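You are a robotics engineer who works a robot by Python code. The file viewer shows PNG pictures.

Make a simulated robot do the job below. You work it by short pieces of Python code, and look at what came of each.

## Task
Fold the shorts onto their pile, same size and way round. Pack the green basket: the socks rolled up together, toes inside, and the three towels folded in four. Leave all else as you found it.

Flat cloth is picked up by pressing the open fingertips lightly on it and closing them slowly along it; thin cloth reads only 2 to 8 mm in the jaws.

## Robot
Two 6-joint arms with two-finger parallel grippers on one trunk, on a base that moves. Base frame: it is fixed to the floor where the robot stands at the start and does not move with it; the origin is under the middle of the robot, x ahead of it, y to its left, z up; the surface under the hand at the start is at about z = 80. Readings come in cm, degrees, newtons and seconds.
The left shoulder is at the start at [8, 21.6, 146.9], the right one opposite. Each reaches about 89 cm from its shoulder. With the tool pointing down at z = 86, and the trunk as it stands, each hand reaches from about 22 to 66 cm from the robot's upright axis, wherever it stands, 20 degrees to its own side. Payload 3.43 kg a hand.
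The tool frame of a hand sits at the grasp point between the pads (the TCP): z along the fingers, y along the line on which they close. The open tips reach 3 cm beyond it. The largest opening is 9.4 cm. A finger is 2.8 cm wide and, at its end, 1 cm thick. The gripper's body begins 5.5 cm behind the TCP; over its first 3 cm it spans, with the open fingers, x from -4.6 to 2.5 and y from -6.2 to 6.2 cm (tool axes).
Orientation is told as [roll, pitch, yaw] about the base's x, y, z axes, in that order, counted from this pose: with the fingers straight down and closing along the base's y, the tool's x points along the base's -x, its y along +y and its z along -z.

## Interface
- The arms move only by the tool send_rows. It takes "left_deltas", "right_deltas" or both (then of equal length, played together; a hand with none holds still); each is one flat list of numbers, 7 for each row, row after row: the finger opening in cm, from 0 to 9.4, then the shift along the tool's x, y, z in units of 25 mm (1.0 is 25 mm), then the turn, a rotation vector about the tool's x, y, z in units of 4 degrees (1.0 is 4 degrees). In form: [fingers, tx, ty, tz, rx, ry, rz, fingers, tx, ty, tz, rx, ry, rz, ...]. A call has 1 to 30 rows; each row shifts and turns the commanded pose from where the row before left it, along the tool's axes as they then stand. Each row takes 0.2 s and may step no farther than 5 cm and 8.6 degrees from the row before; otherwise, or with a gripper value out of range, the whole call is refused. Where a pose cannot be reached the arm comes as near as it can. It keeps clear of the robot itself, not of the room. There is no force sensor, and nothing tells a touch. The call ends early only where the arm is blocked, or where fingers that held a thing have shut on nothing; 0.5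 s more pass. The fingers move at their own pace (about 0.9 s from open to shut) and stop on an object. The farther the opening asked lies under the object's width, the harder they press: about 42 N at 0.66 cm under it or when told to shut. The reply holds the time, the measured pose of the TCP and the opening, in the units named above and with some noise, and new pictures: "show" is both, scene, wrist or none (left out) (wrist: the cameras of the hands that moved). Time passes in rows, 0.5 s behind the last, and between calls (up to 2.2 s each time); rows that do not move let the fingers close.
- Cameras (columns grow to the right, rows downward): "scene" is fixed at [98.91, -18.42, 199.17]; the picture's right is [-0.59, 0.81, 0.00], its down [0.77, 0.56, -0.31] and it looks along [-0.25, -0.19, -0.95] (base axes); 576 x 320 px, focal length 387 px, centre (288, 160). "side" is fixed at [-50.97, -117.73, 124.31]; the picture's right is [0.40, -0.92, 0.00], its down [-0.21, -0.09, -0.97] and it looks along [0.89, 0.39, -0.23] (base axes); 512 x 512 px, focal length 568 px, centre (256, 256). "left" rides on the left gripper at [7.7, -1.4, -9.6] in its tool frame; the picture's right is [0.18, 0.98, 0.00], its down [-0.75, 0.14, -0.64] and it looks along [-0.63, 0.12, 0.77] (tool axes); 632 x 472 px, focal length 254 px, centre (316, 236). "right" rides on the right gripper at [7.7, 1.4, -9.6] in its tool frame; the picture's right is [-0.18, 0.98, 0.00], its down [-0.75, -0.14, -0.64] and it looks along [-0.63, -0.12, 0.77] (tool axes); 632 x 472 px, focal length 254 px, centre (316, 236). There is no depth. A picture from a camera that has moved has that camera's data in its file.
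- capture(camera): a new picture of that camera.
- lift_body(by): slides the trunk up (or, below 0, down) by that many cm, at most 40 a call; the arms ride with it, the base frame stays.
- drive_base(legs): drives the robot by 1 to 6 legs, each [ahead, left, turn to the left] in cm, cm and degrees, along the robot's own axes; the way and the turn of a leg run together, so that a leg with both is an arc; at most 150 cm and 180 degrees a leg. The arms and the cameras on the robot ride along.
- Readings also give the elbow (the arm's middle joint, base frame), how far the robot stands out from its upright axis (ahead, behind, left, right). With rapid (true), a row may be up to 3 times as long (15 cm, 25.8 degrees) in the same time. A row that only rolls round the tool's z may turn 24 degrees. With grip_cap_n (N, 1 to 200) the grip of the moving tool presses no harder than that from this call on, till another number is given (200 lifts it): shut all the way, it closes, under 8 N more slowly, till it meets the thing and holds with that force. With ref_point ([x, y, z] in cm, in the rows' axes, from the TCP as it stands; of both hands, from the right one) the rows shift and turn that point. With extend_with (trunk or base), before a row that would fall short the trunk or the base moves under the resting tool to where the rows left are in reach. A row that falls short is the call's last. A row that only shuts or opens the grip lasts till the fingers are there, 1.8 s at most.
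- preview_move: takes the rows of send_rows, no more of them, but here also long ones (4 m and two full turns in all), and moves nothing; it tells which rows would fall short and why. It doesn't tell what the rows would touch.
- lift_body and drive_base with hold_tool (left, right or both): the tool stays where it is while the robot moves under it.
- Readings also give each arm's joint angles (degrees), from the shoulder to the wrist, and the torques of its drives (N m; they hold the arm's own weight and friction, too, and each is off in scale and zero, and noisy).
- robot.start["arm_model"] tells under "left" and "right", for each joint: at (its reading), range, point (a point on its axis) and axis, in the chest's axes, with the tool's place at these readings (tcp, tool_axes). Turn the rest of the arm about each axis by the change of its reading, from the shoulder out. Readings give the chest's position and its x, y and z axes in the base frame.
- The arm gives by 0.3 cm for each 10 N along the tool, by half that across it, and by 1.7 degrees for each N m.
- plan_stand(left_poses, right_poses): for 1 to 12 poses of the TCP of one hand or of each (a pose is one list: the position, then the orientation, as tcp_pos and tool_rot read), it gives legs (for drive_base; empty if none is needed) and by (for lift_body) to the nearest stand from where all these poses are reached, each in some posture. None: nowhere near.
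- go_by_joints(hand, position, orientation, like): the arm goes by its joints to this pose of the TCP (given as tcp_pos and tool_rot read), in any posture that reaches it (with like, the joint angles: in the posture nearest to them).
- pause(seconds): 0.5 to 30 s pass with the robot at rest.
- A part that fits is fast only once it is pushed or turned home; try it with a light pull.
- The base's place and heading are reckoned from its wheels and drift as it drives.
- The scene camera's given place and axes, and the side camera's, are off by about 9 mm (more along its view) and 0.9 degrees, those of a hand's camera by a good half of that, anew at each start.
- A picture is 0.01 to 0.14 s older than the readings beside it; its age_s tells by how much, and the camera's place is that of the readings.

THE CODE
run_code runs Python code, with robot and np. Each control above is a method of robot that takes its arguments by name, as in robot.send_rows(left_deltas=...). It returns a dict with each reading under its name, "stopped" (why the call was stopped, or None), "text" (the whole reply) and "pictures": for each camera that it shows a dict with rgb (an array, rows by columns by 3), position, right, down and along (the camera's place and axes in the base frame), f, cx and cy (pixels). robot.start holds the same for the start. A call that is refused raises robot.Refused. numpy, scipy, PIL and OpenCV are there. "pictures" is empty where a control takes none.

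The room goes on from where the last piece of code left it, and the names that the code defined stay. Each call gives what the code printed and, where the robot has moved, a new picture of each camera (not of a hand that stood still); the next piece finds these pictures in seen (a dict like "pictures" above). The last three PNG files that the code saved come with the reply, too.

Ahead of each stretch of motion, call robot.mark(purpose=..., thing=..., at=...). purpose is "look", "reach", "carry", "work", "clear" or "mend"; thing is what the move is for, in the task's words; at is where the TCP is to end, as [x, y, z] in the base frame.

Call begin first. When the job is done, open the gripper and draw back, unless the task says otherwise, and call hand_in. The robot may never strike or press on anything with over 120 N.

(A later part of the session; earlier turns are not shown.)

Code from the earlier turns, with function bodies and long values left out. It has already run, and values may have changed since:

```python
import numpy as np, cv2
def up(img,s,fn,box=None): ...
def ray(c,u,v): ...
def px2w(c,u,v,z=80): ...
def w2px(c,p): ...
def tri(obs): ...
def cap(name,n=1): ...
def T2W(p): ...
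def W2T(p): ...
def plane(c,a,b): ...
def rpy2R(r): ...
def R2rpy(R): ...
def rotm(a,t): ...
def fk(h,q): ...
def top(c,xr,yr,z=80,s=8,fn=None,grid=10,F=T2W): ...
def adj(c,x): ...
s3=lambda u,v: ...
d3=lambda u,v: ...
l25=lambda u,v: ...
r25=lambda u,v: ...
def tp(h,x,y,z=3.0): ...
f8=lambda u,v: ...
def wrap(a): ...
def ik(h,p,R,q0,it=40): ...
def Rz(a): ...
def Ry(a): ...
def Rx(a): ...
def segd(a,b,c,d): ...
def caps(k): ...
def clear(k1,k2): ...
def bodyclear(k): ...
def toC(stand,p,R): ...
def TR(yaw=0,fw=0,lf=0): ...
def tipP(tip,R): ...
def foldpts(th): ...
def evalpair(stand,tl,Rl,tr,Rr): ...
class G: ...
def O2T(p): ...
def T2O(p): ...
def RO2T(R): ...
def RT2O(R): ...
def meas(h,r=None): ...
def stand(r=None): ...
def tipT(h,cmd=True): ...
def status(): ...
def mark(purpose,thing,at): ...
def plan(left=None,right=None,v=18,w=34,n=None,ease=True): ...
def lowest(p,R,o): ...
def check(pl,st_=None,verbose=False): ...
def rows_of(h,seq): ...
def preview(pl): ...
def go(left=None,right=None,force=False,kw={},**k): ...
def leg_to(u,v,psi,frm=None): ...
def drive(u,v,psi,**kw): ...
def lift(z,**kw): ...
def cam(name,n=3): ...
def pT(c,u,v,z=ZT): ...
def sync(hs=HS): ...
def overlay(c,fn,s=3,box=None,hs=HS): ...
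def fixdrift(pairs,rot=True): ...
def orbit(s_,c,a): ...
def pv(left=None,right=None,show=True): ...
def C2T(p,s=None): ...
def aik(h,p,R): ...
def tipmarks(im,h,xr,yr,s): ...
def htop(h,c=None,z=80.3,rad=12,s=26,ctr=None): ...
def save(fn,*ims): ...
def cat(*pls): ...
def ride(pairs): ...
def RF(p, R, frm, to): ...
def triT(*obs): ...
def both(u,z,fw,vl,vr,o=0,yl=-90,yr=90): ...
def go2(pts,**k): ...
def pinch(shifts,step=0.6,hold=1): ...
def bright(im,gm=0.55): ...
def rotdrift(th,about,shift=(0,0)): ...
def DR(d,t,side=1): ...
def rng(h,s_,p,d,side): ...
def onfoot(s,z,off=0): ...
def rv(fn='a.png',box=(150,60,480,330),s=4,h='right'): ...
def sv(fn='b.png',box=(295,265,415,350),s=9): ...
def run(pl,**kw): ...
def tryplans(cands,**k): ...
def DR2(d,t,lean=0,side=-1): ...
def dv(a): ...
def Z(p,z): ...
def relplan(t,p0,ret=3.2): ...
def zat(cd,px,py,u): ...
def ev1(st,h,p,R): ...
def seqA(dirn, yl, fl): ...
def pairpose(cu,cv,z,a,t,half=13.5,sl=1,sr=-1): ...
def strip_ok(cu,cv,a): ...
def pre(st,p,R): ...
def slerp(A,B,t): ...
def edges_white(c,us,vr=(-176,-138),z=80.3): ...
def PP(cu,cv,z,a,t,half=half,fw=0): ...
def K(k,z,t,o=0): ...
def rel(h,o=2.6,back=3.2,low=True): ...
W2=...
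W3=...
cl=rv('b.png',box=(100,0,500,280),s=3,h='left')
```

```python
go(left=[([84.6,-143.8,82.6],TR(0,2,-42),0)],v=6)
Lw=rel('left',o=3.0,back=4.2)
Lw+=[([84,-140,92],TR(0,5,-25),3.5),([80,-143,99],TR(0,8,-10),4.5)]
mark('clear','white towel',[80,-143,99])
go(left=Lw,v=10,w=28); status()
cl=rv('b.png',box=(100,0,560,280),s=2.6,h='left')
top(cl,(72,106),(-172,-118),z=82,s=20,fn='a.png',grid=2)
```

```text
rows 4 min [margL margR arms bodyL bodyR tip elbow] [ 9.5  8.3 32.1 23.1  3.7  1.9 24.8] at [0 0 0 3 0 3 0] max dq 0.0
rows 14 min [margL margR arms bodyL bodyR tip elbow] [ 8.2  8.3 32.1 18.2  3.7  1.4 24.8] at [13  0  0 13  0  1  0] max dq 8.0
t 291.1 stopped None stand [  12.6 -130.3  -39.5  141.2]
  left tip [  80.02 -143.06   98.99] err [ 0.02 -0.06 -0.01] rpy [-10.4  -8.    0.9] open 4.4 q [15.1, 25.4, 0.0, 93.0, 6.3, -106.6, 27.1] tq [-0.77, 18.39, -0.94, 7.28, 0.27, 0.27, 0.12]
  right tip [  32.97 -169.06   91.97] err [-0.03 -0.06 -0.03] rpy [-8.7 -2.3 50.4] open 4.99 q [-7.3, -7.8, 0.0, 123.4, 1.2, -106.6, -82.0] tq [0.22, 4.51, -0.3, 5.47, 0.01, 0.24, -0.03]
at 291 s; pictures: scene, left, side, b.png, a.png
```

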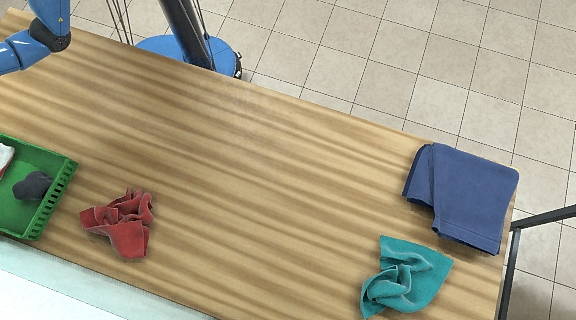

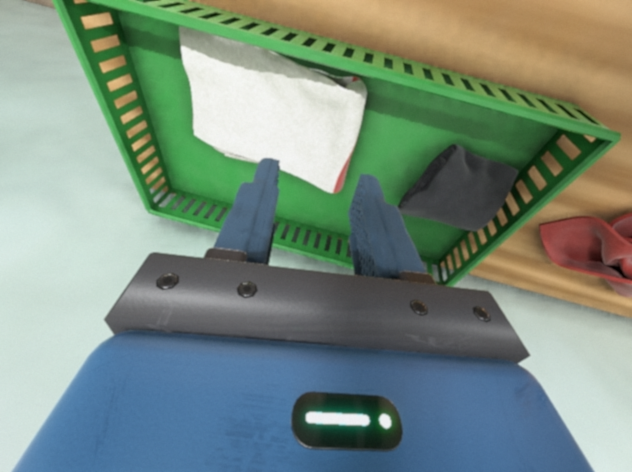

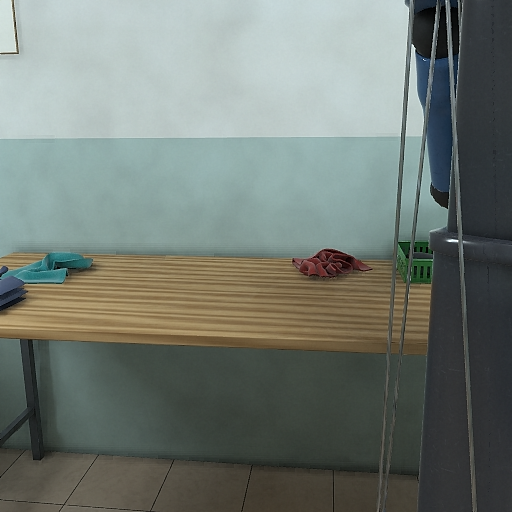

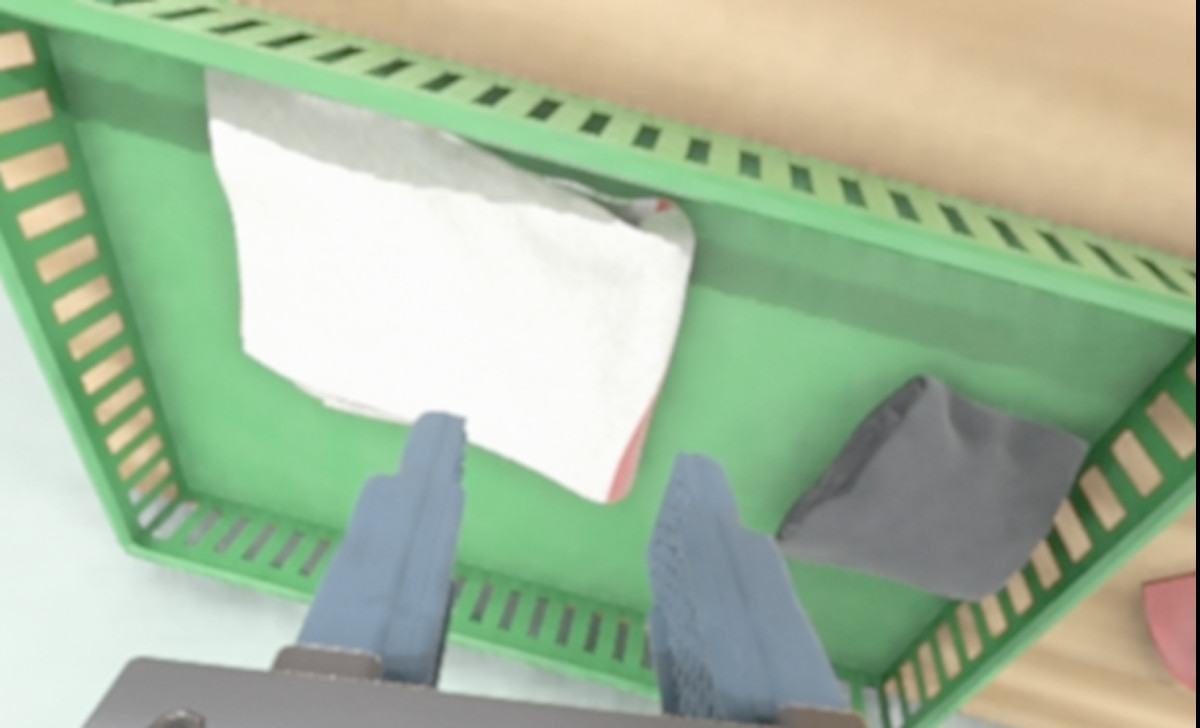

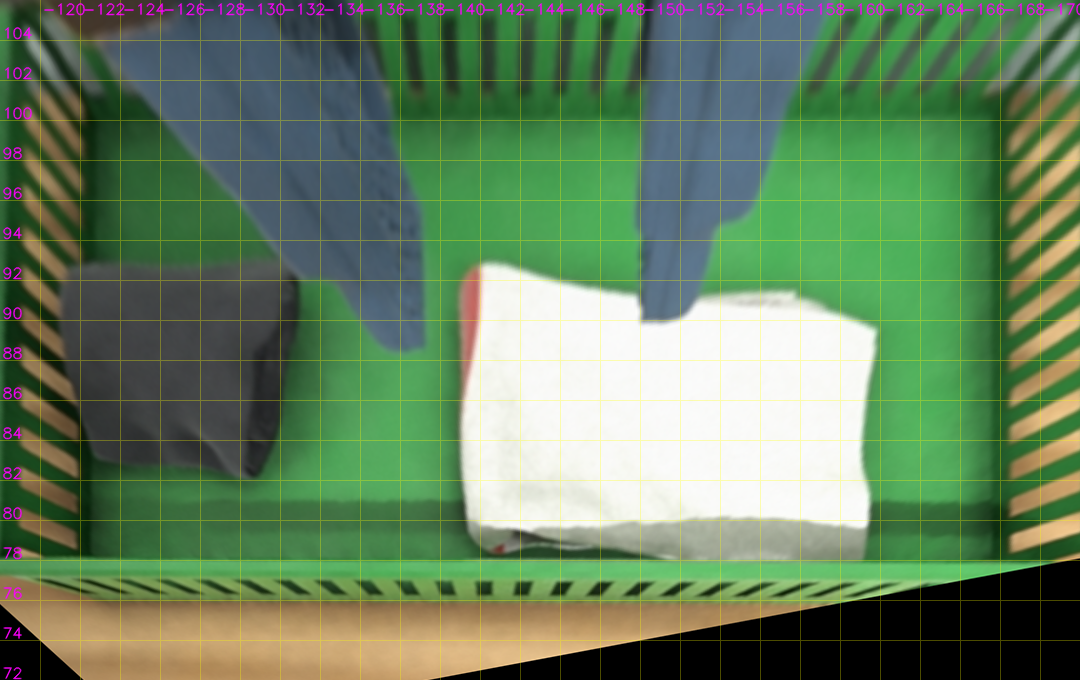

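```python
cl=cam('left',8)
im=cv2.resize(cl['rgb'][10:210,160:400],None,fx=5,fy=5,interpolation=cv2.INTER_CUBIC).astype(float)
save('a.png',np.clip((im-120)*1.9,0,255).astype(np.uint8))
cs=cam('scene',8); save('b.png',cv2.resize(cs['rgb'][120:210,0:70],None,fx=11,fy=11,interpolation=cv2.INTER_CUBIC))
print(W2T(cl['position']))
```

```text
[  70.92348988 -142.16985821  110.8982073 ]
at 291 s; pictures: a.png, b.png
```

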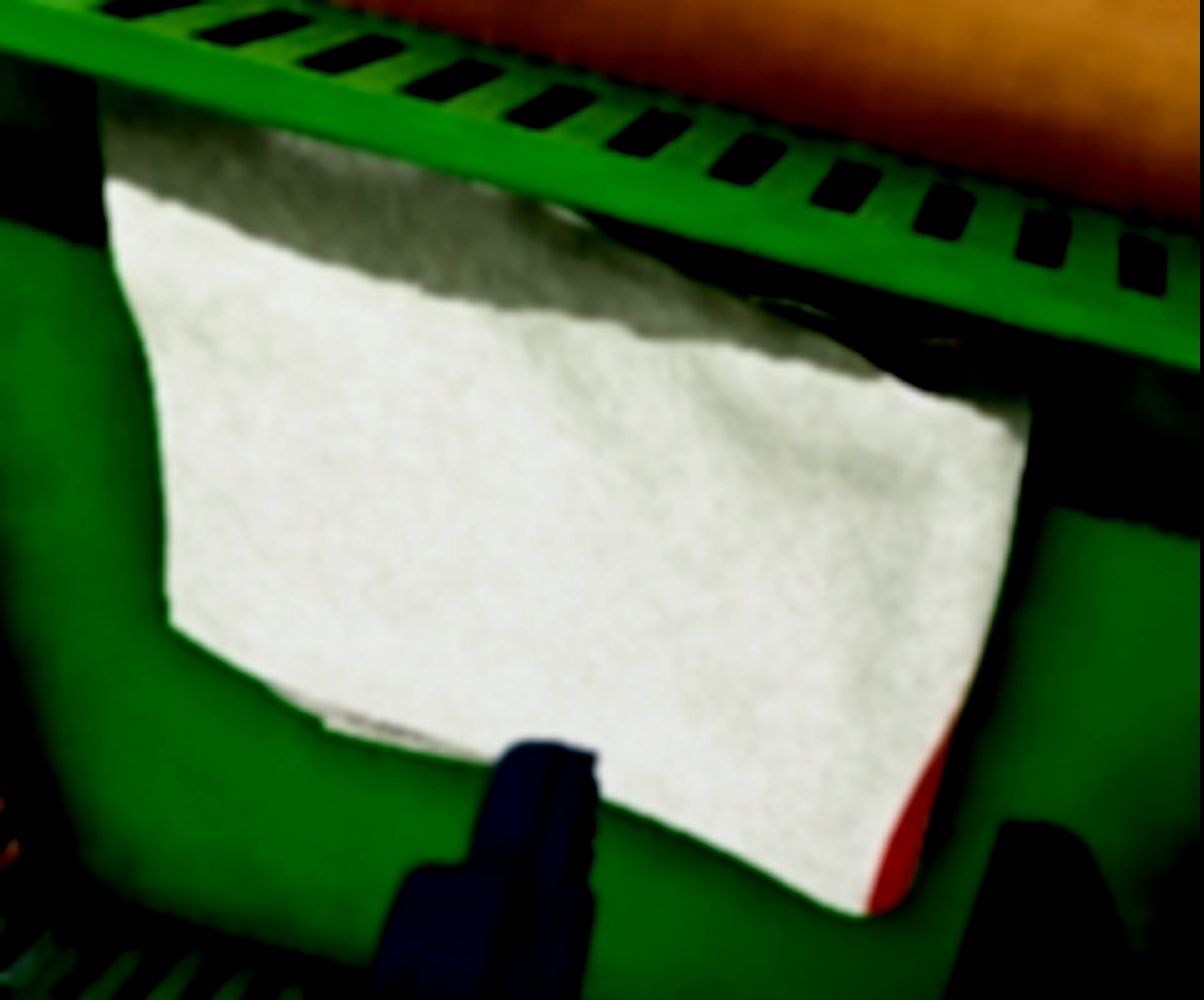

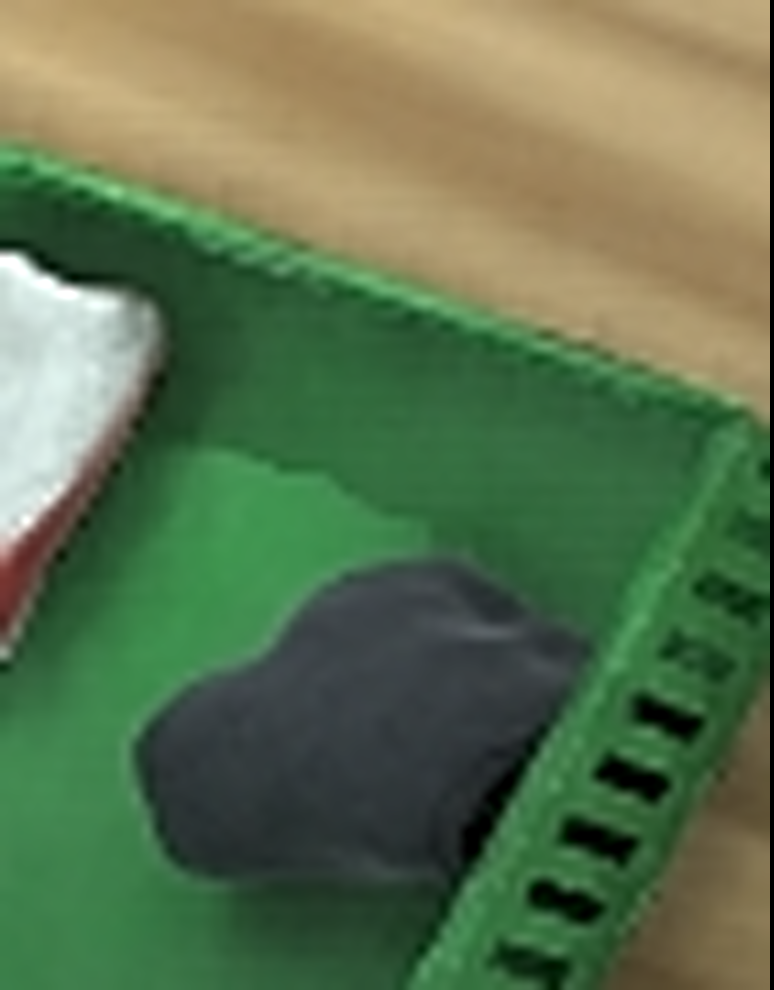

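```python
for nm,(x,y),zs in (('top corner',(170,625),(81.0,81.6,82.2)),('low corner',(323,727),(80.6,81.0)),('low corner2',(272,690),(81.0,)),('fold far',(880,915),(82.5,83.5)),('fold near',(1028,405),(82.5,84,85)),('top end near',(100,90),(82,83))):
    print(nm,[pT(cl,160+x/5,10+y/5,z).round(1).tolist() for z in zs])
print(triT((cl,160+1020/5,10+420/5),(cs,150/11,120+315/11)))
```

```text
top corner [[90.2, -162.5, 81.0], [89.8, -162.1, 81.6], [89.4, -161.6, 82.2]]
low corner [[92.4, -158.5, 80.6], [92.1, -158.3, 81.0]]
low corner2 [[91.3, -159.7, 81.0]]
fold far [[92.2, -141.6, 82.5], [91.5, -141.6, 83.5]]
fold near [[79.2, -141.6, 82.5], [78.7, -141.6, 84.0], [78.5, -141.7, 85.0]]
top end near [[78.1, -161.0, 82.0], [77.9, -160.4, 83.0]]
(array([  79.4, -141.6,   82.2]), [array([ 1.5, -2. ]), array([-0.7,  0.4])])
at 291 s; pictures: none, as the robot has not moved
```

```python
cr=cam('right',5)
print('leg foot',pT(cr,345,28,0).round(1),'base rim',[pT(cr,x,y,20).round(1)[:2].tolist() for x,y in ((425,20),(417,70),(414,120),(415,155),(440,183),(480,184))], stand())
def peel(v0,v1,u0,u1,fw):
    return [([u0,v0,80.9],DR2(0,fw,0)),([u0,v0+1.2,87],DR2(0,fw,14)),([u0+0.5,v0+5,92.5],DR2(0,fw,26)),([u1,v1+8.5,94.5],DR2(0,fw,36)),([u1,v1+3.5,92.5],DR2(0,fw,28)),([u1,v1+1.2,88],DR2(0,fw,16)),([u1,v1,82],DR2(0,fw,0))]
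for st in ((12.6,-130.3,-39.5,141.2),(13.5,-135,-50,141.2),(13.5,-136,-55,141.2),(13.5,-135,-50,136)):
  for side in (-1,1):
    for fw in (0,8):
        out=[]
        for p,R in peel(-159.8,-155.9,84.8,86.8,fw):
            if side==1: R=R@Rz(180)
            m,b,q,k=ev1(st,'left',p,R); out.append(round(m))
        print(st,side,fw,out,np.round(q))
```

```text
leg foot [  34.9 -171.9    0. ] base rim [[19.6, -158.3], [27.0, -151.2], [35.3, -141.1], [41.9, -131.6], [42.4, -116.8], [33.5, -107.0]] (np.float64(12.617608168734119), np.float64(-130.33343105788677), np.float64(-39.49514569369708), np.float64(141.22))
(12.6, -130.3, -39.5, 141.2) -1 0 [-38, -8, 17, 28, 16, -3, -32] [  5.  55.   0.  13.  -0. -68. 124.]
(12.6, -130.3, -39.5, 141.2) -1 8 [-28, 4, 30, 34, 29, 9, -21] [  3.  54.   0.  13.  -5. -61. 128.]
(12.6, -130.3, -39.5, 141.2) 1 0 [-38, -8, 17, 28, 16, -3, -32] [  5.  55.   0.  13.  -0. -68. -56.]
(12.6, -130.3, -39.5, 141.2) 1 8 [-28, 4, 30, 34, 29, 9, -21] [  3.  54.   0.  13.  -5. -61. -52.]
(13.5, -135, -50, 141.2) -1 0 [-7, 21, 24, 20, 24, 24, -3] [ 21.  53.   0.  13.  -0. -66. 119.]
(13.5, -135, -50, 141.2) -1 8 [3, 33, 29, 26, 29, 34, 8] [ 19.  40.   0.  38.  -4. -71. 122.]
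(13.5, -135, -50, 141.2) 1 0 [-7, 21, 24, 20, 24, 24, -3] [ 21.  53.   0.  13.  -0. -66. -61.]
(13.5, -135, -50, 141.2) 1 8 [3, 33, 29, 26, 29, 34, 8] [ 19.  40.   0.  38.  -4. -71. -58.]
(13.5, -136, -55, 141.2) -1 0 [1, 29, 21, 17, 21, 27, 5] [ 28.  43.   0.  32.  -0. -75. 117.]
(13.5, -136, -55, 141.2) -1 8 [12, 33, 27, 23, 27, 31, 16] [ 27.  34.   0.  48.  -4. -75. 119.]
(13.5, -136, -55, 141.2) 1 0 [1, 29, 21, 17, 21, 27, 5] [ 28.  43.   0.  32.  -0. -75. -63.]
(13.5, -136, -55, 141.2) 1 8 [12, 33, 27, 23, 27, 31, 16] [ 27.  34.   0.  48.  -4. -75. -61.]
(13.5, -135, -50, 136) -1 0 [6, 23, 16, 13, 16, 21, 10] [ 21.  44.   0.  40.  -0. -84. 119.]
(13.5, -135, -50, 136) -1 8 [17, 27, 21, 19, 21, 25, 22] [ 19.  36.   0.  53.  -4. -83. 121.]
(13.5, -135, -50, 136) 1 0 [6, 23, 16, 13, 16, 21, 10] [ 21.  44.   0.  40.  -0. -84. -61.]
(13.5, -135, -50, 136) 1 8 [17, 27, 21, 19, 21, 25, 22] [ 19.  36.   0.  53.  -4. -83. -59.]
at 291 s; pictures: none, as the robot has not moved
```

```python
mark('mend','white towel',[84.8,-159.8,81])
drive(13.5,-136,-55)
go(left=[([84.5,-159.5,91.5],DR2(0,6,4),5.0)],v=12,w=38); status()
cl=cam('left',5)
top(cl,(72,106),(-174,-134),z=81.3,s=24,fn='a.png',grid=2)
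```

```text
t 293.0 stopped None stand [  13.4 -136.1  -55.4  141.2]
  left tip [  74.71 -166.68   99.01] err [0. 0. 0.] rpy [-10.1  -8.2 -15. ] open 4.4 q [14.9, 25.2, 0.0, 93.3, 5.9, -106.6, 27.0] tq [-1.19, 17.57, -0.96, 7.33, 0.08, 0.2, 0.1]
  right tip [  22.37 -178.87   91.95] err [0. 0. 0.] rpy [-8.7 -2.3 34.6] open 4.99 q [-7.3, -7.8, 0.0, 123.4, 1.2, -106.6, -82.0] tq [0.47, 4.7, -0.21, 5.45, 0.01, 0.22, -0.03]
rows 16 min [margL margR arms bodyL bodyR tip elbow] [ 8.8  8.5 32.1 18.1  3.7 11.  24.8] at [ 0  0  0  0  0 15  0] max dq 7.0
t 297.0 stopped None stand [  13.4 -136.   -55.4  141.2]
  left tip [  84.49 -159.47   91.46] err [-0.01  0.03 -0.04] rpy [-5.8  3.9 89.9] open 5.0 q [24.6, 31.5, 0.0, 69.8, 0.3, -94.3, 120.9] tq [-1.77, 19.88, -0.64, 7.79, -0.03, 0.15, 0.13]
  right tip [  22.43 -178.82   91.97] err [0.06 0.06 0.02] rpy [-8.7 -2.3 34.6] open 4.99 q [-7.3, -7.8, 0.0, 123.4, 1.2, -106.6, -82.0] tq [0.19, 4.65, -0.24, 5.55, -0.01, 0.23, -0.02]
at 297 s; pictures: scene, right, left, side, a.png
```

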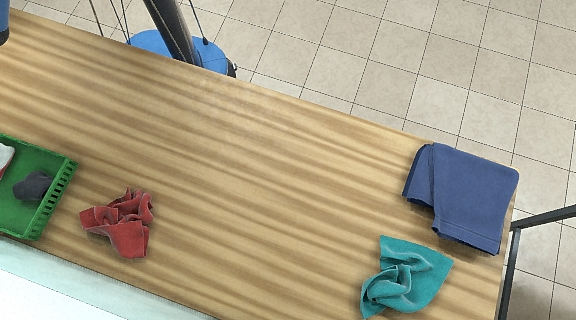

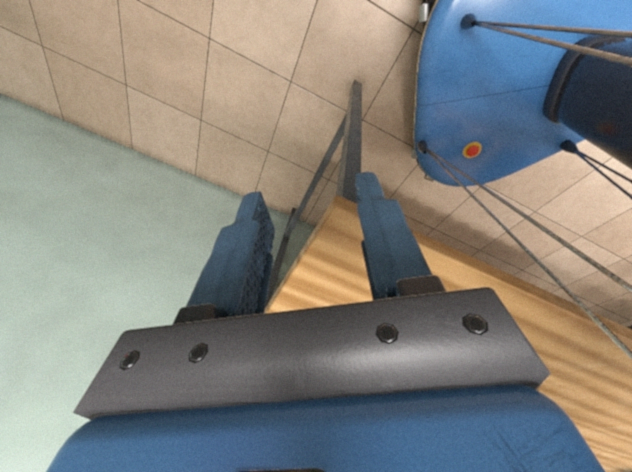

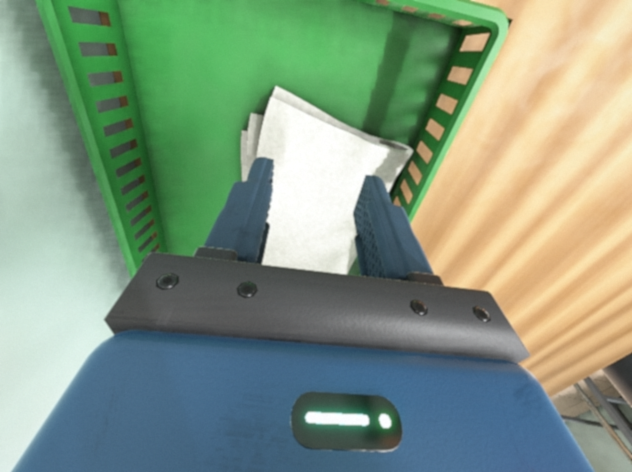

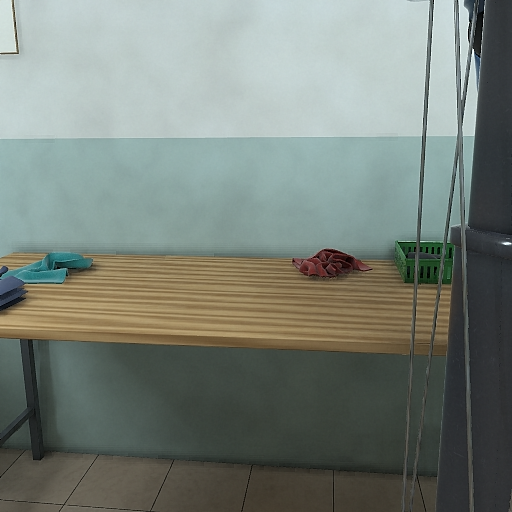

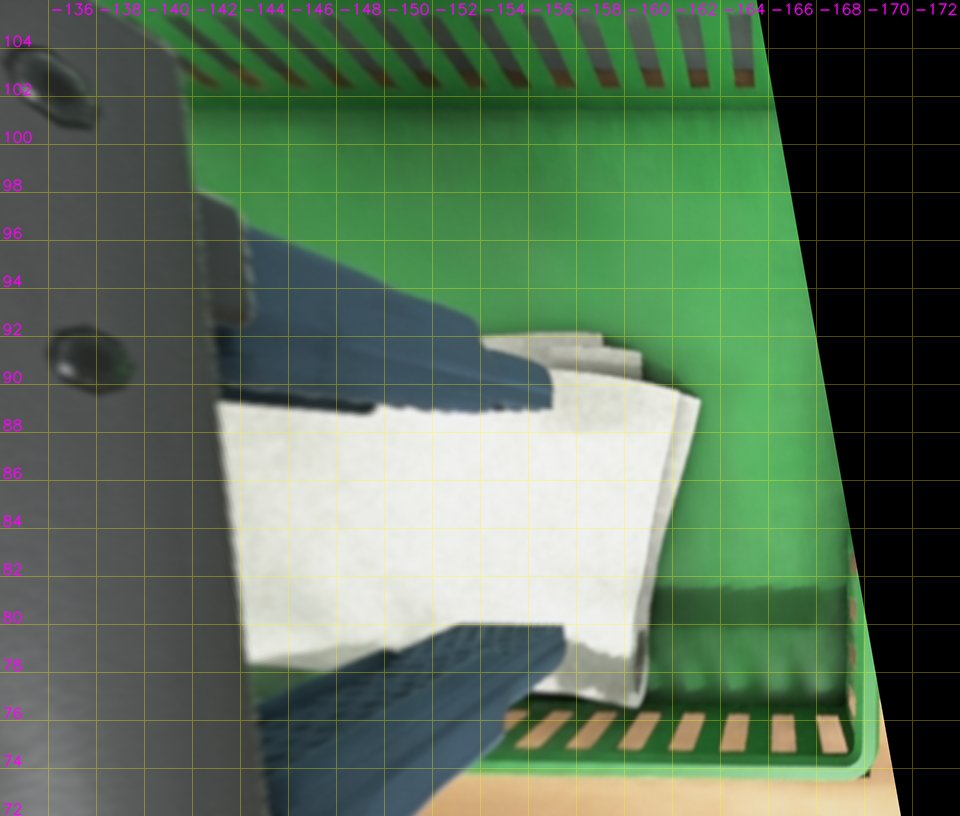

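```python
R3=DR2(-7,0,0); a=np.array([85.3,-161.15,80.75])
mark('mend','white towel',a)
lift(137.2)
go(left=[(a+[0,0,2.5],R3,4.5),(a,R3,4.5)],v=8,w=25); status()
cl=cam('left',5)
top(cl,(74,96),(-170,-148),z=81.1,s=36,fn='a.png',grid=2)
```

```text
t 298.1 stopped None stand [  13.4 -136.   -55.4  137.2]
  left tip [  84.45 -159.39   87.52] err [0. 0. 0.] rpy [-5.9  3.9 89.9] open 5.0 q [24.7, 31.4, 0.0, 70.0, 0.3, -94.4, 120.9] tq [-1.07, 19.03, -1.05, 7.24, 0.12, 0.25, 0.07]
  right tip [  22.43 -178.82   87.95] err [0. 0. 0.] rpy [-8.7 -2.3 34.6] open 4.99 q [-7.3, -7.7, 0.0, 123.3, 1.2, -106.6, -82.0] tq [0.25, 4.34, -0.16, 5.28, -0.02, 0.39, -0.01]
rows 7 min [margL margR arms bodyL bodyR tip elbow] [ 6.5  8.4 32.1 22.5  3.7  0.8 20.8] at [6 0 0 0 0 6 0] max dq 9.0
t 300.0 stopped None stand [  13.2 -135.9  -55.3  137.2]
  left tip [  85.33 -161.23   81.37] err [ 0.03 -0.08  0.62] rpy [ 0.1  0.  83.2] open 4.43 q [23.5, 44.5, 0.0, 35.3, 0.1, -80.1, 115.1] tq [-1.94, 17.19, -1.11, 4.24, 0.12, 0.68, 0.19]
  right tip [  22.32 -178.78   87.92] err [-0.11  0.04 -0.03] rpy [-8.8 -2.4 34.6] open 4.99 q [-7.3, -7.8, 0.0, 123.2, 1.2, -106.5, -82.0] tq [0.18, 4.64, -0.23, 5.47, -0.02, 0.19, -0.03]
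at 300 s; pictures: scene, right, left, side, a.png
```

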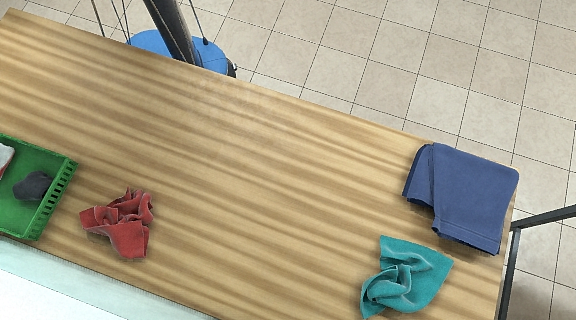

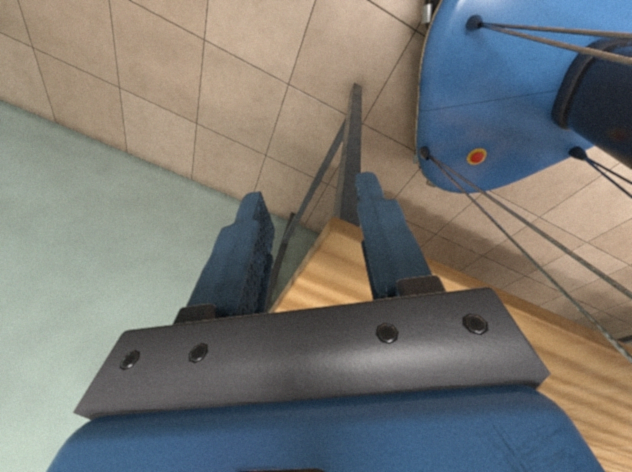

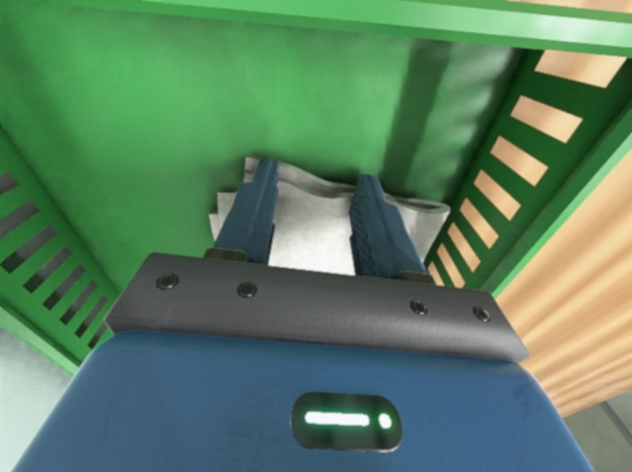

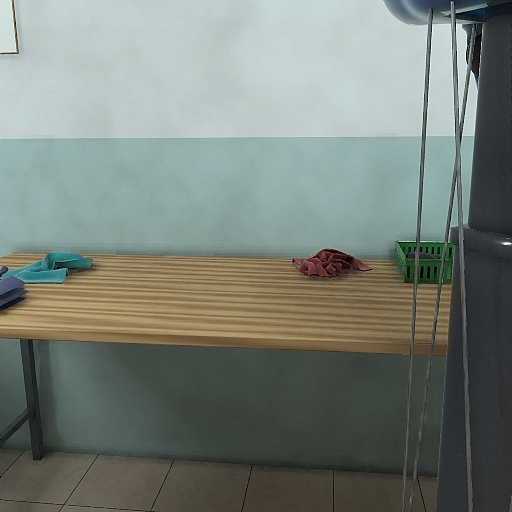

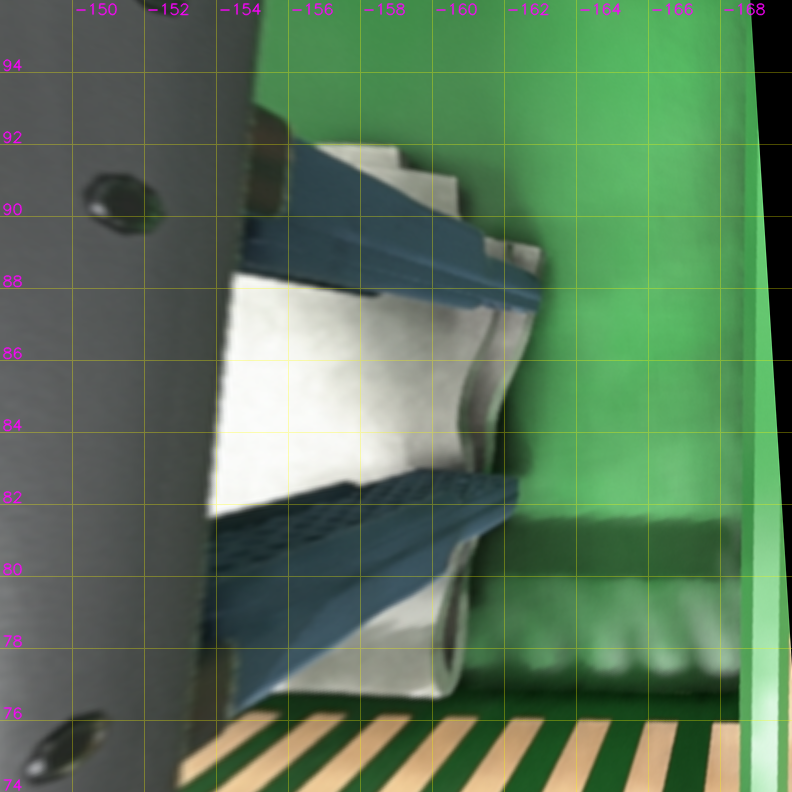

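```python
p,R=tipT('left'); print(p)
pl=pinch({'left':[1.2,-0.1,0.0]},step=0.75)
pl['left']=[(q+[0,0,0.35],R_,o) for q,R_,o in pl['left']]
run(pl); status()
cl=rv('b.png',box=(150,80,500,300),s=3,h='left')
```

```text
[  85.3  -161.15   80.75]
t 302.0 stopped None stand [  13.3 -136.   -55.3  137.2]
  left tip [  86.49 -161.36   81.45] err [-0.01 -0.11  0.36] rpy [ 0.  -0.1 83.2] open 1.09 q [23.9, 48.8, 0.0, 27.2, 0.0, -76.1, 114.7] tq [-1.09, 19.48, -1.02, 5.95, 0.04, 0.43, 0.07]
  right tip [  22.36 -178.8    87.93] err [-0.06  0.02 -0.02] rpy [-8.8 -2.4 34.6] open 4.99 q [-7.3, -7.8, 0.0, 123.2, 1.2, -106.5, -82.0] tq [0.34, 4.61, -0.22, 5.53, 0.0, 0.26, -0.02]
at 302 s; pictures: scene, left, side, b.png
```

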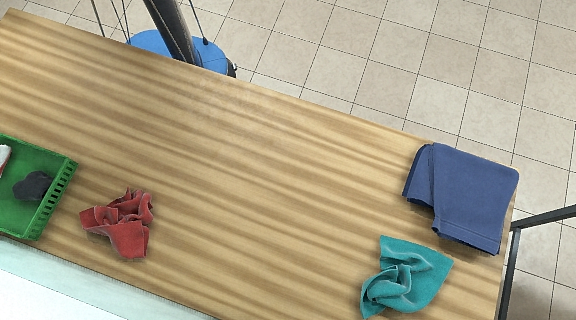

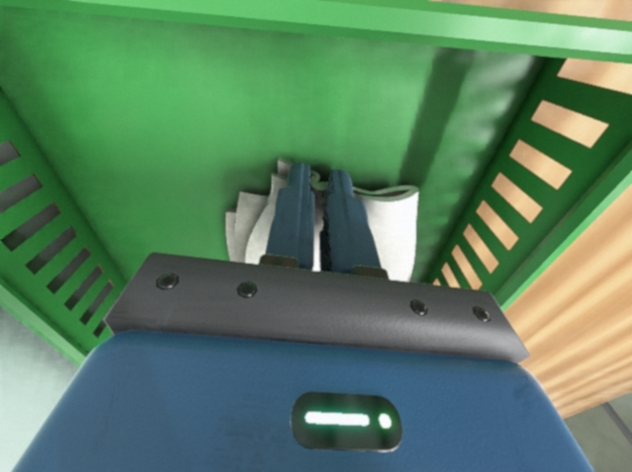

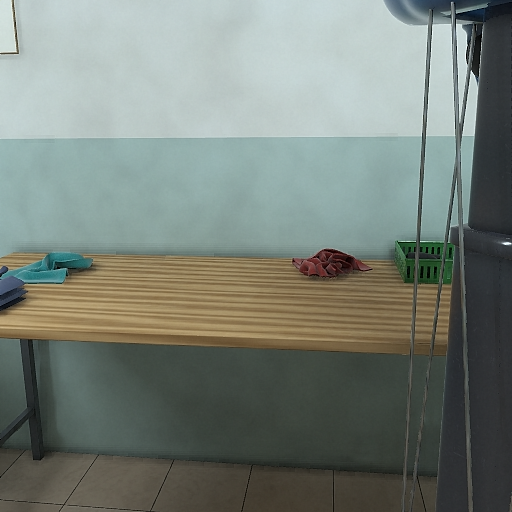

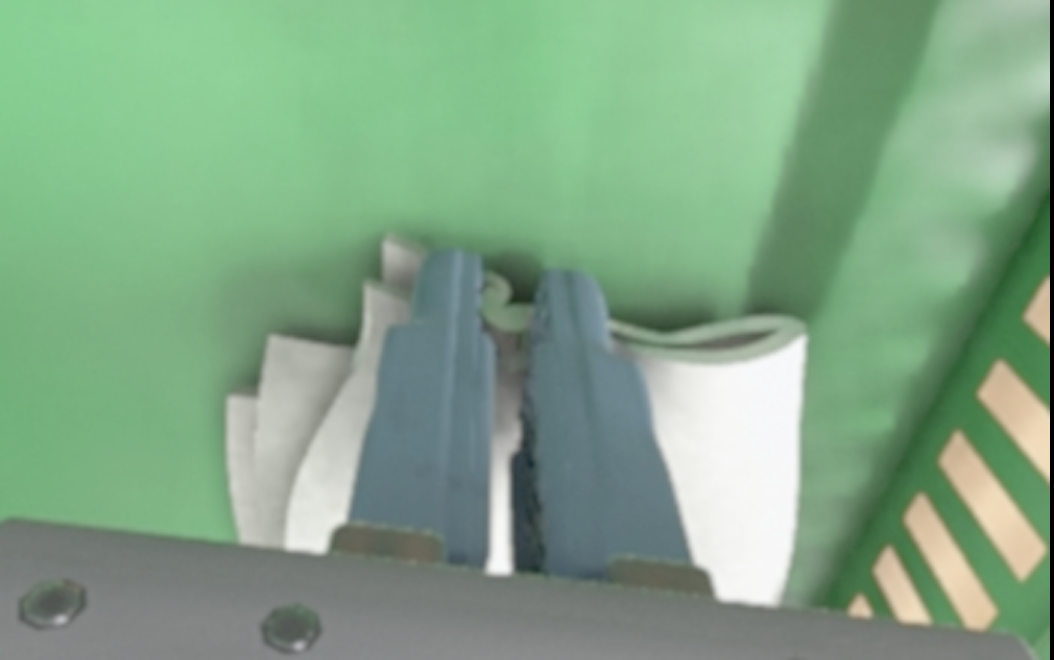

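```python
go(left=[([86.6,-160.3,87],DR2(-5,0,13),0),([86.9,-156.3,92.5],DR2(-2,0,25),0),([87.2,-151,95],DR2(0,0,34),0)],v=9,w=25); status()
cl=rv('b.png',box=(120,0,520,300),s=3,h='left')
top(cl,(74,98),(-170,-140),z=81.0,s=32,fn='a.png',grid=2)
```

```text
rows 13 min [margL margR arms bodyL bodyR tip elbow] [ 4.7  8.4 32.1 22.2  3.8  1.7 20.8] at [ 0  0  0 12  0  0  0] max dq 9.0
t 305.2 stopped None stand [  13.4 -136.   -55.4  137.2]
  left tip [  87.22 -150.97   94.97] err [ 0.02  0.03 -0.03] rpy [-0.2 34.3 89.8] open 1.04 q [47.2, 29.0, 0.0, 80.4, 34.7, -101.5, 107.6] tq [-0.43, 19.09, -0.91, 7.37, 0.84, 0.3, 0.09]
  right tip [  22.45 -178.84   87.91] err [ 0.02 -0.03 -0.04] rpy [-8.7 -2.3 34.6] open 4.99 q [-7.3, -7.8, 0.0, 123.2, 1.2, -106.5, -82.0] tq [0.23, 4.61, -0.24, 5.33, 0.02, 0.25, -0.02]
at 305 s; pictures: scene, left, side, b.png, a.png
```

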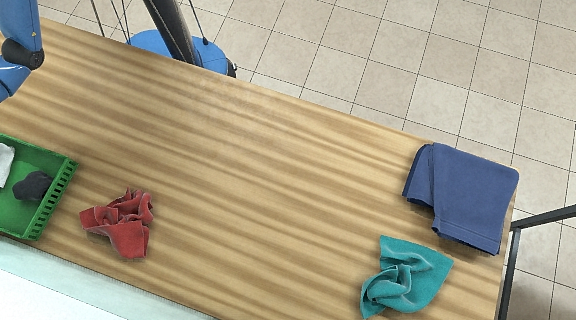

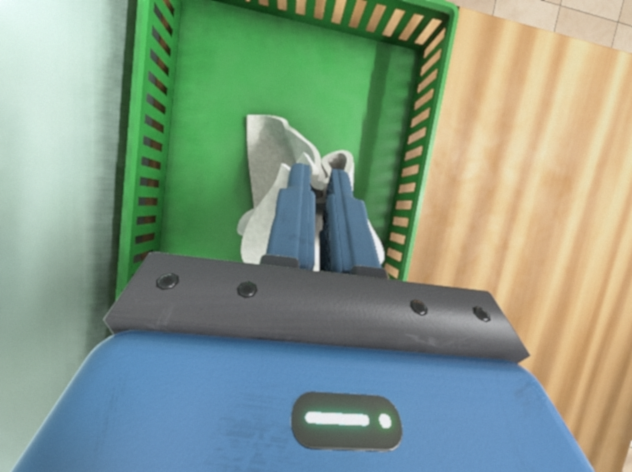

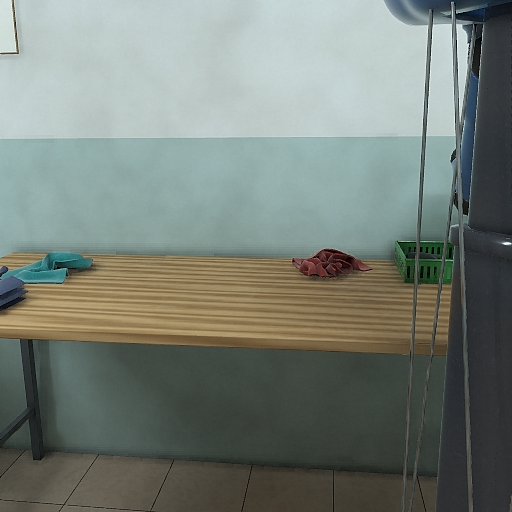

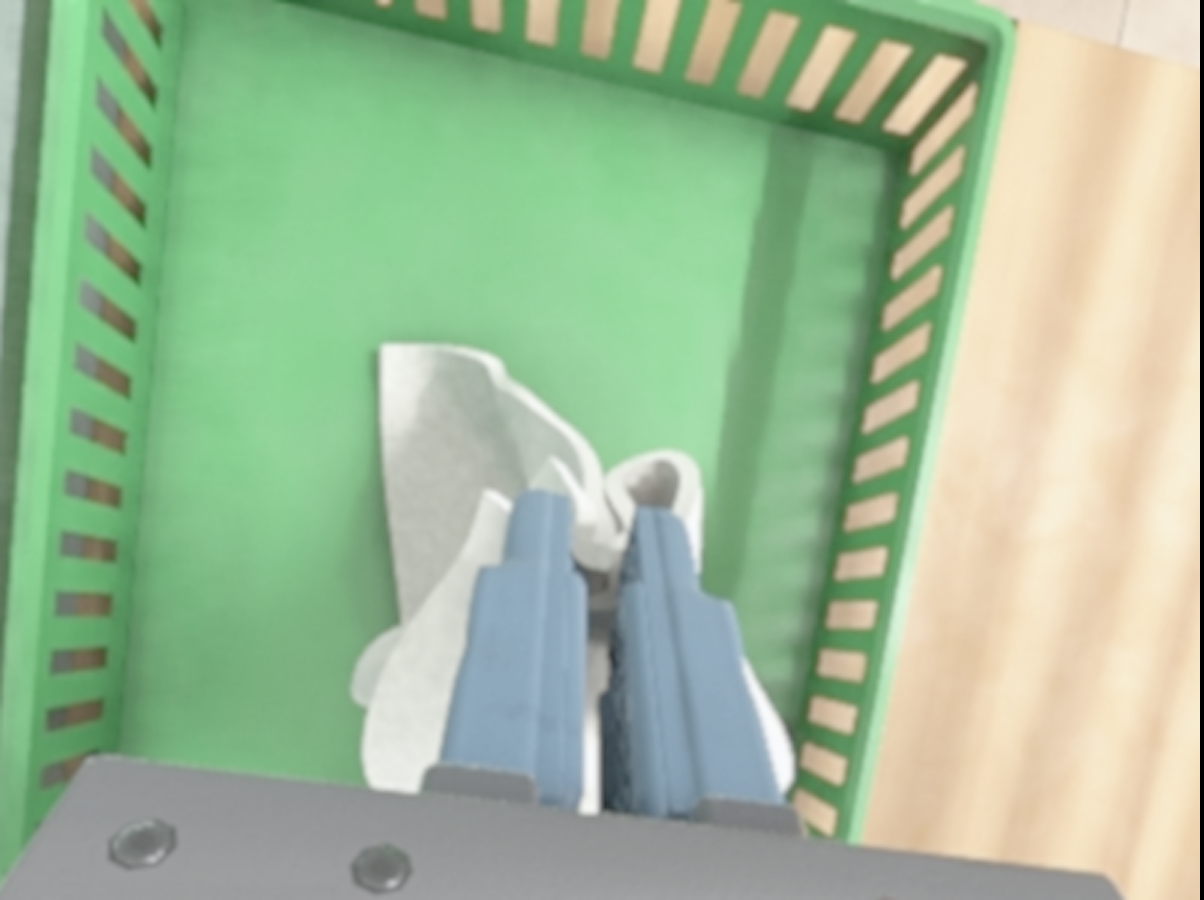

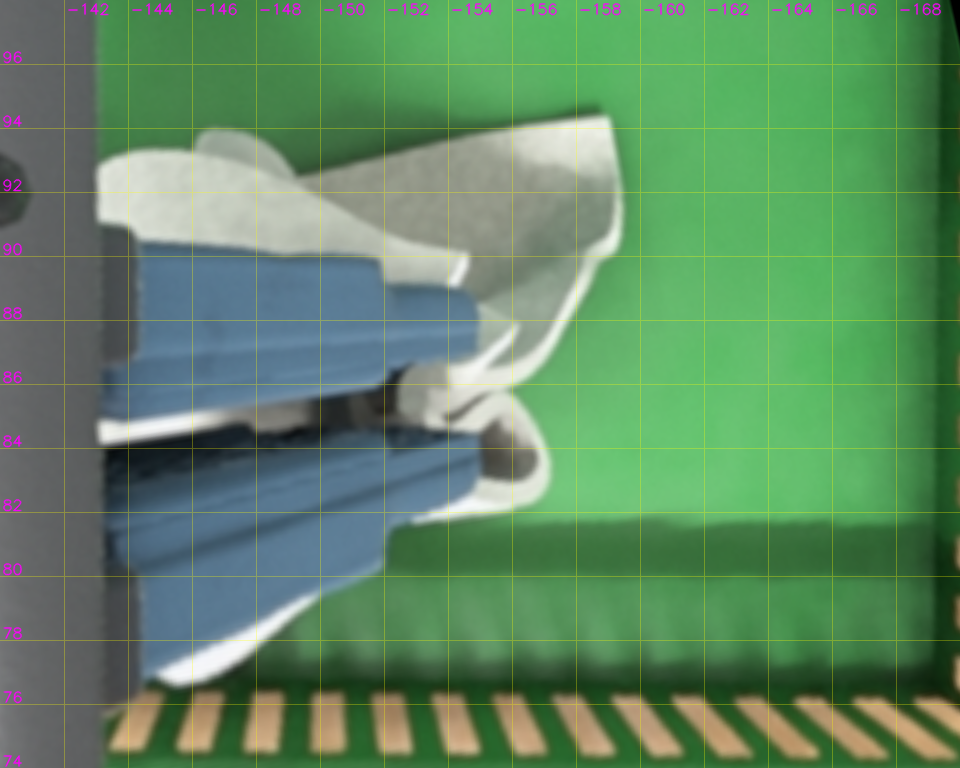

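```python
cl=cam('left',8)
im=cv2.resize(cl['rgb'][95:275,215:405],None,fx=6,fy=6,interpolation=cv2.INTER_CUBIC).astype(float)
save('a.png',np.clip((im-60)*1.4,0,255).astype(np.uint8))
cs=cam('scene',8); save('b.png',cv2.resize(cs['rgb'][120:210,0:70],None,fx=11,fy=11,interpolation=cv2.INTER_CUBIC))
print(W2T(cl['position']))
for z in (80.8,85,88,91): print(z,pT(cl,247,115,z).round(1))
```

```text
[  88.36620507 -149.78434768  109.89268053]
80.8 [  94.4 -159.1   80.8]
85 [  93.6 -157.7   85. ]
88 [  92.9 -156.8   88. ]
91 [  92.3 -155.8   91. ]
at 305 s; pictures: a.png, b.png
```

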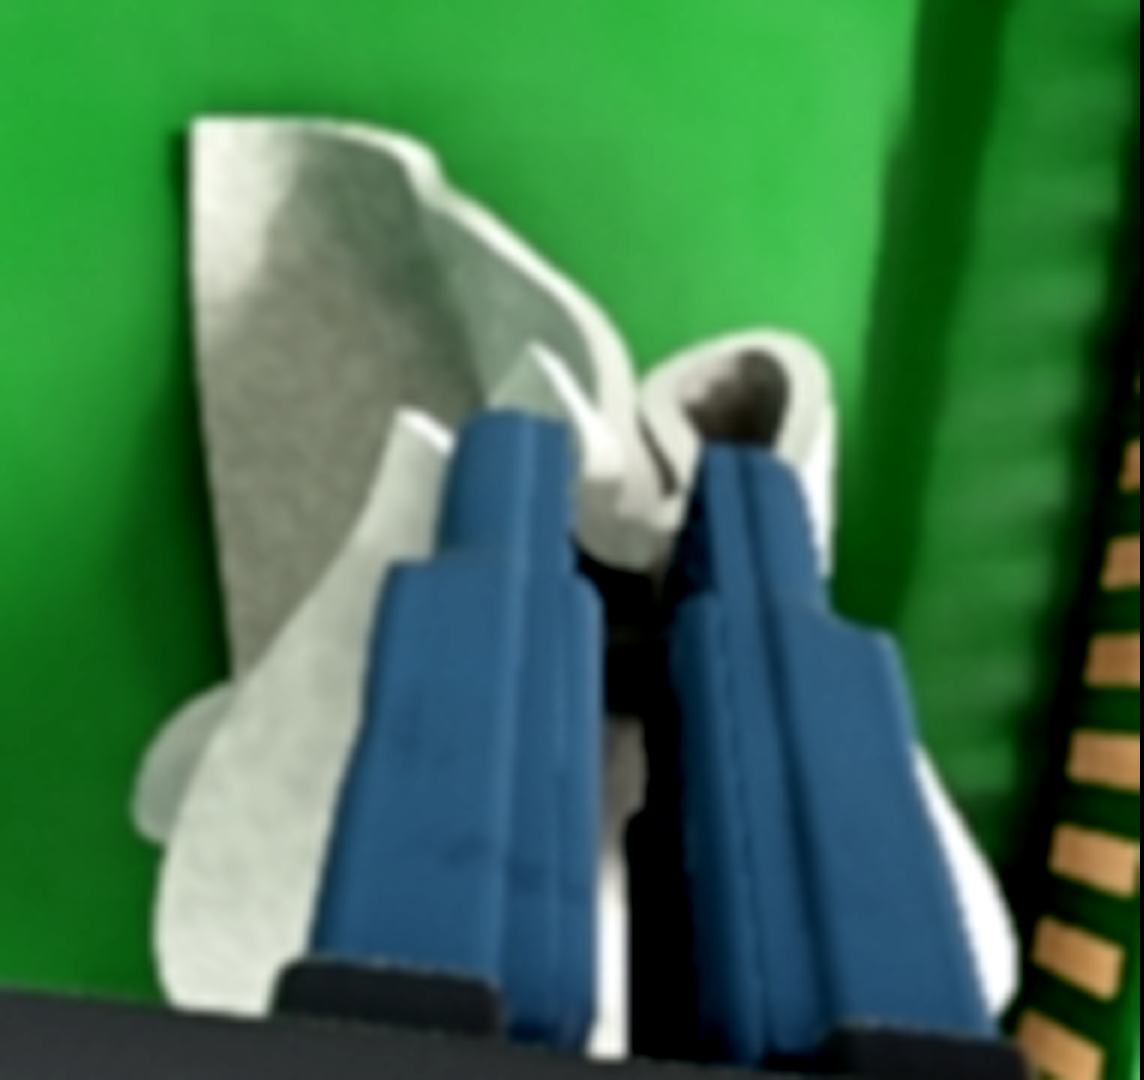

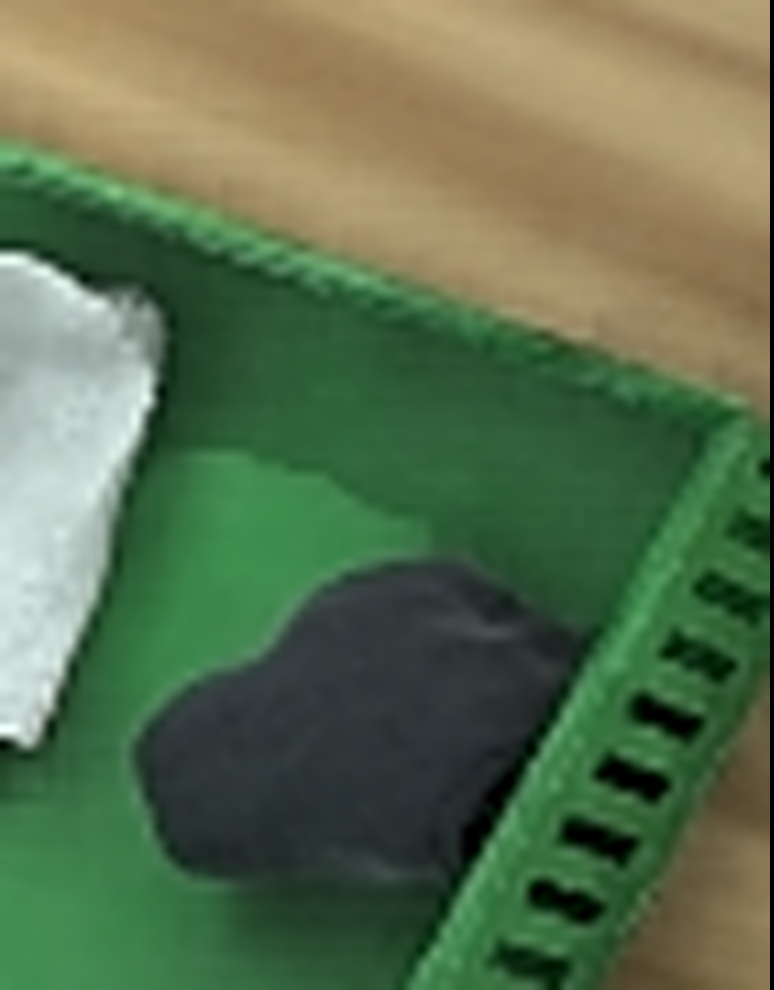

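```python
go(left=[([87.7,-155.7,92.2],DR2(0,0,25),0),([88.3,-158.9,86.8],DR2(0,0,14),0)],v=8,w=22); status()
cl=cam('left',5)
im=cv2.resize(cl['rgb'][60:290,170:470],None,fx=4,fy=4,interpolation=cv2.INTER_CUBIC).astype(float)
save('b.png',np.clip((im-60)*1.4,0,255).astype(np.uint8))
top(cl,(74,98),(-170,-140),z=81.0,s=32,fn='a.png',grid=2)
```

```text
rows 10 min [margL margR arms bodyL bodyR tip elbow] [13.8  8.4 32.1 22.2  3.7  6.5 20.8] at [0 0 0 0 0 9 0] max dq 5.0
t 307.6 stopped None stand [  13.4 -136.   -55.4  137.2]
  left tip [  88.28 -158.95   86.78] err [-0.02 -0.05 -0.02] rpy [-0.3 14.3 90. ] open 1.02 q [31.8, 38.1, 0.0, 56.0, 13.0, -88.1, 113.8] tq [-1.19, 21.25, -0.4, 7.87, 0.3, 0.14, 0.03]
  right tip [  22.44 -178.82   87.91] err [ 0.01 -0.   -0.04] rpy [-8.7 -2.3 34.6] open 4.99 q [-7.3, -7.8, 0.0, 123.2, 1.2, -106.5, -82.0] tq [0.3, 4.59, -0.15, 5.42, -0.01, 0.27, -0.01]
at 308 s; pictures: scene, left, side, b.png, a.png
```

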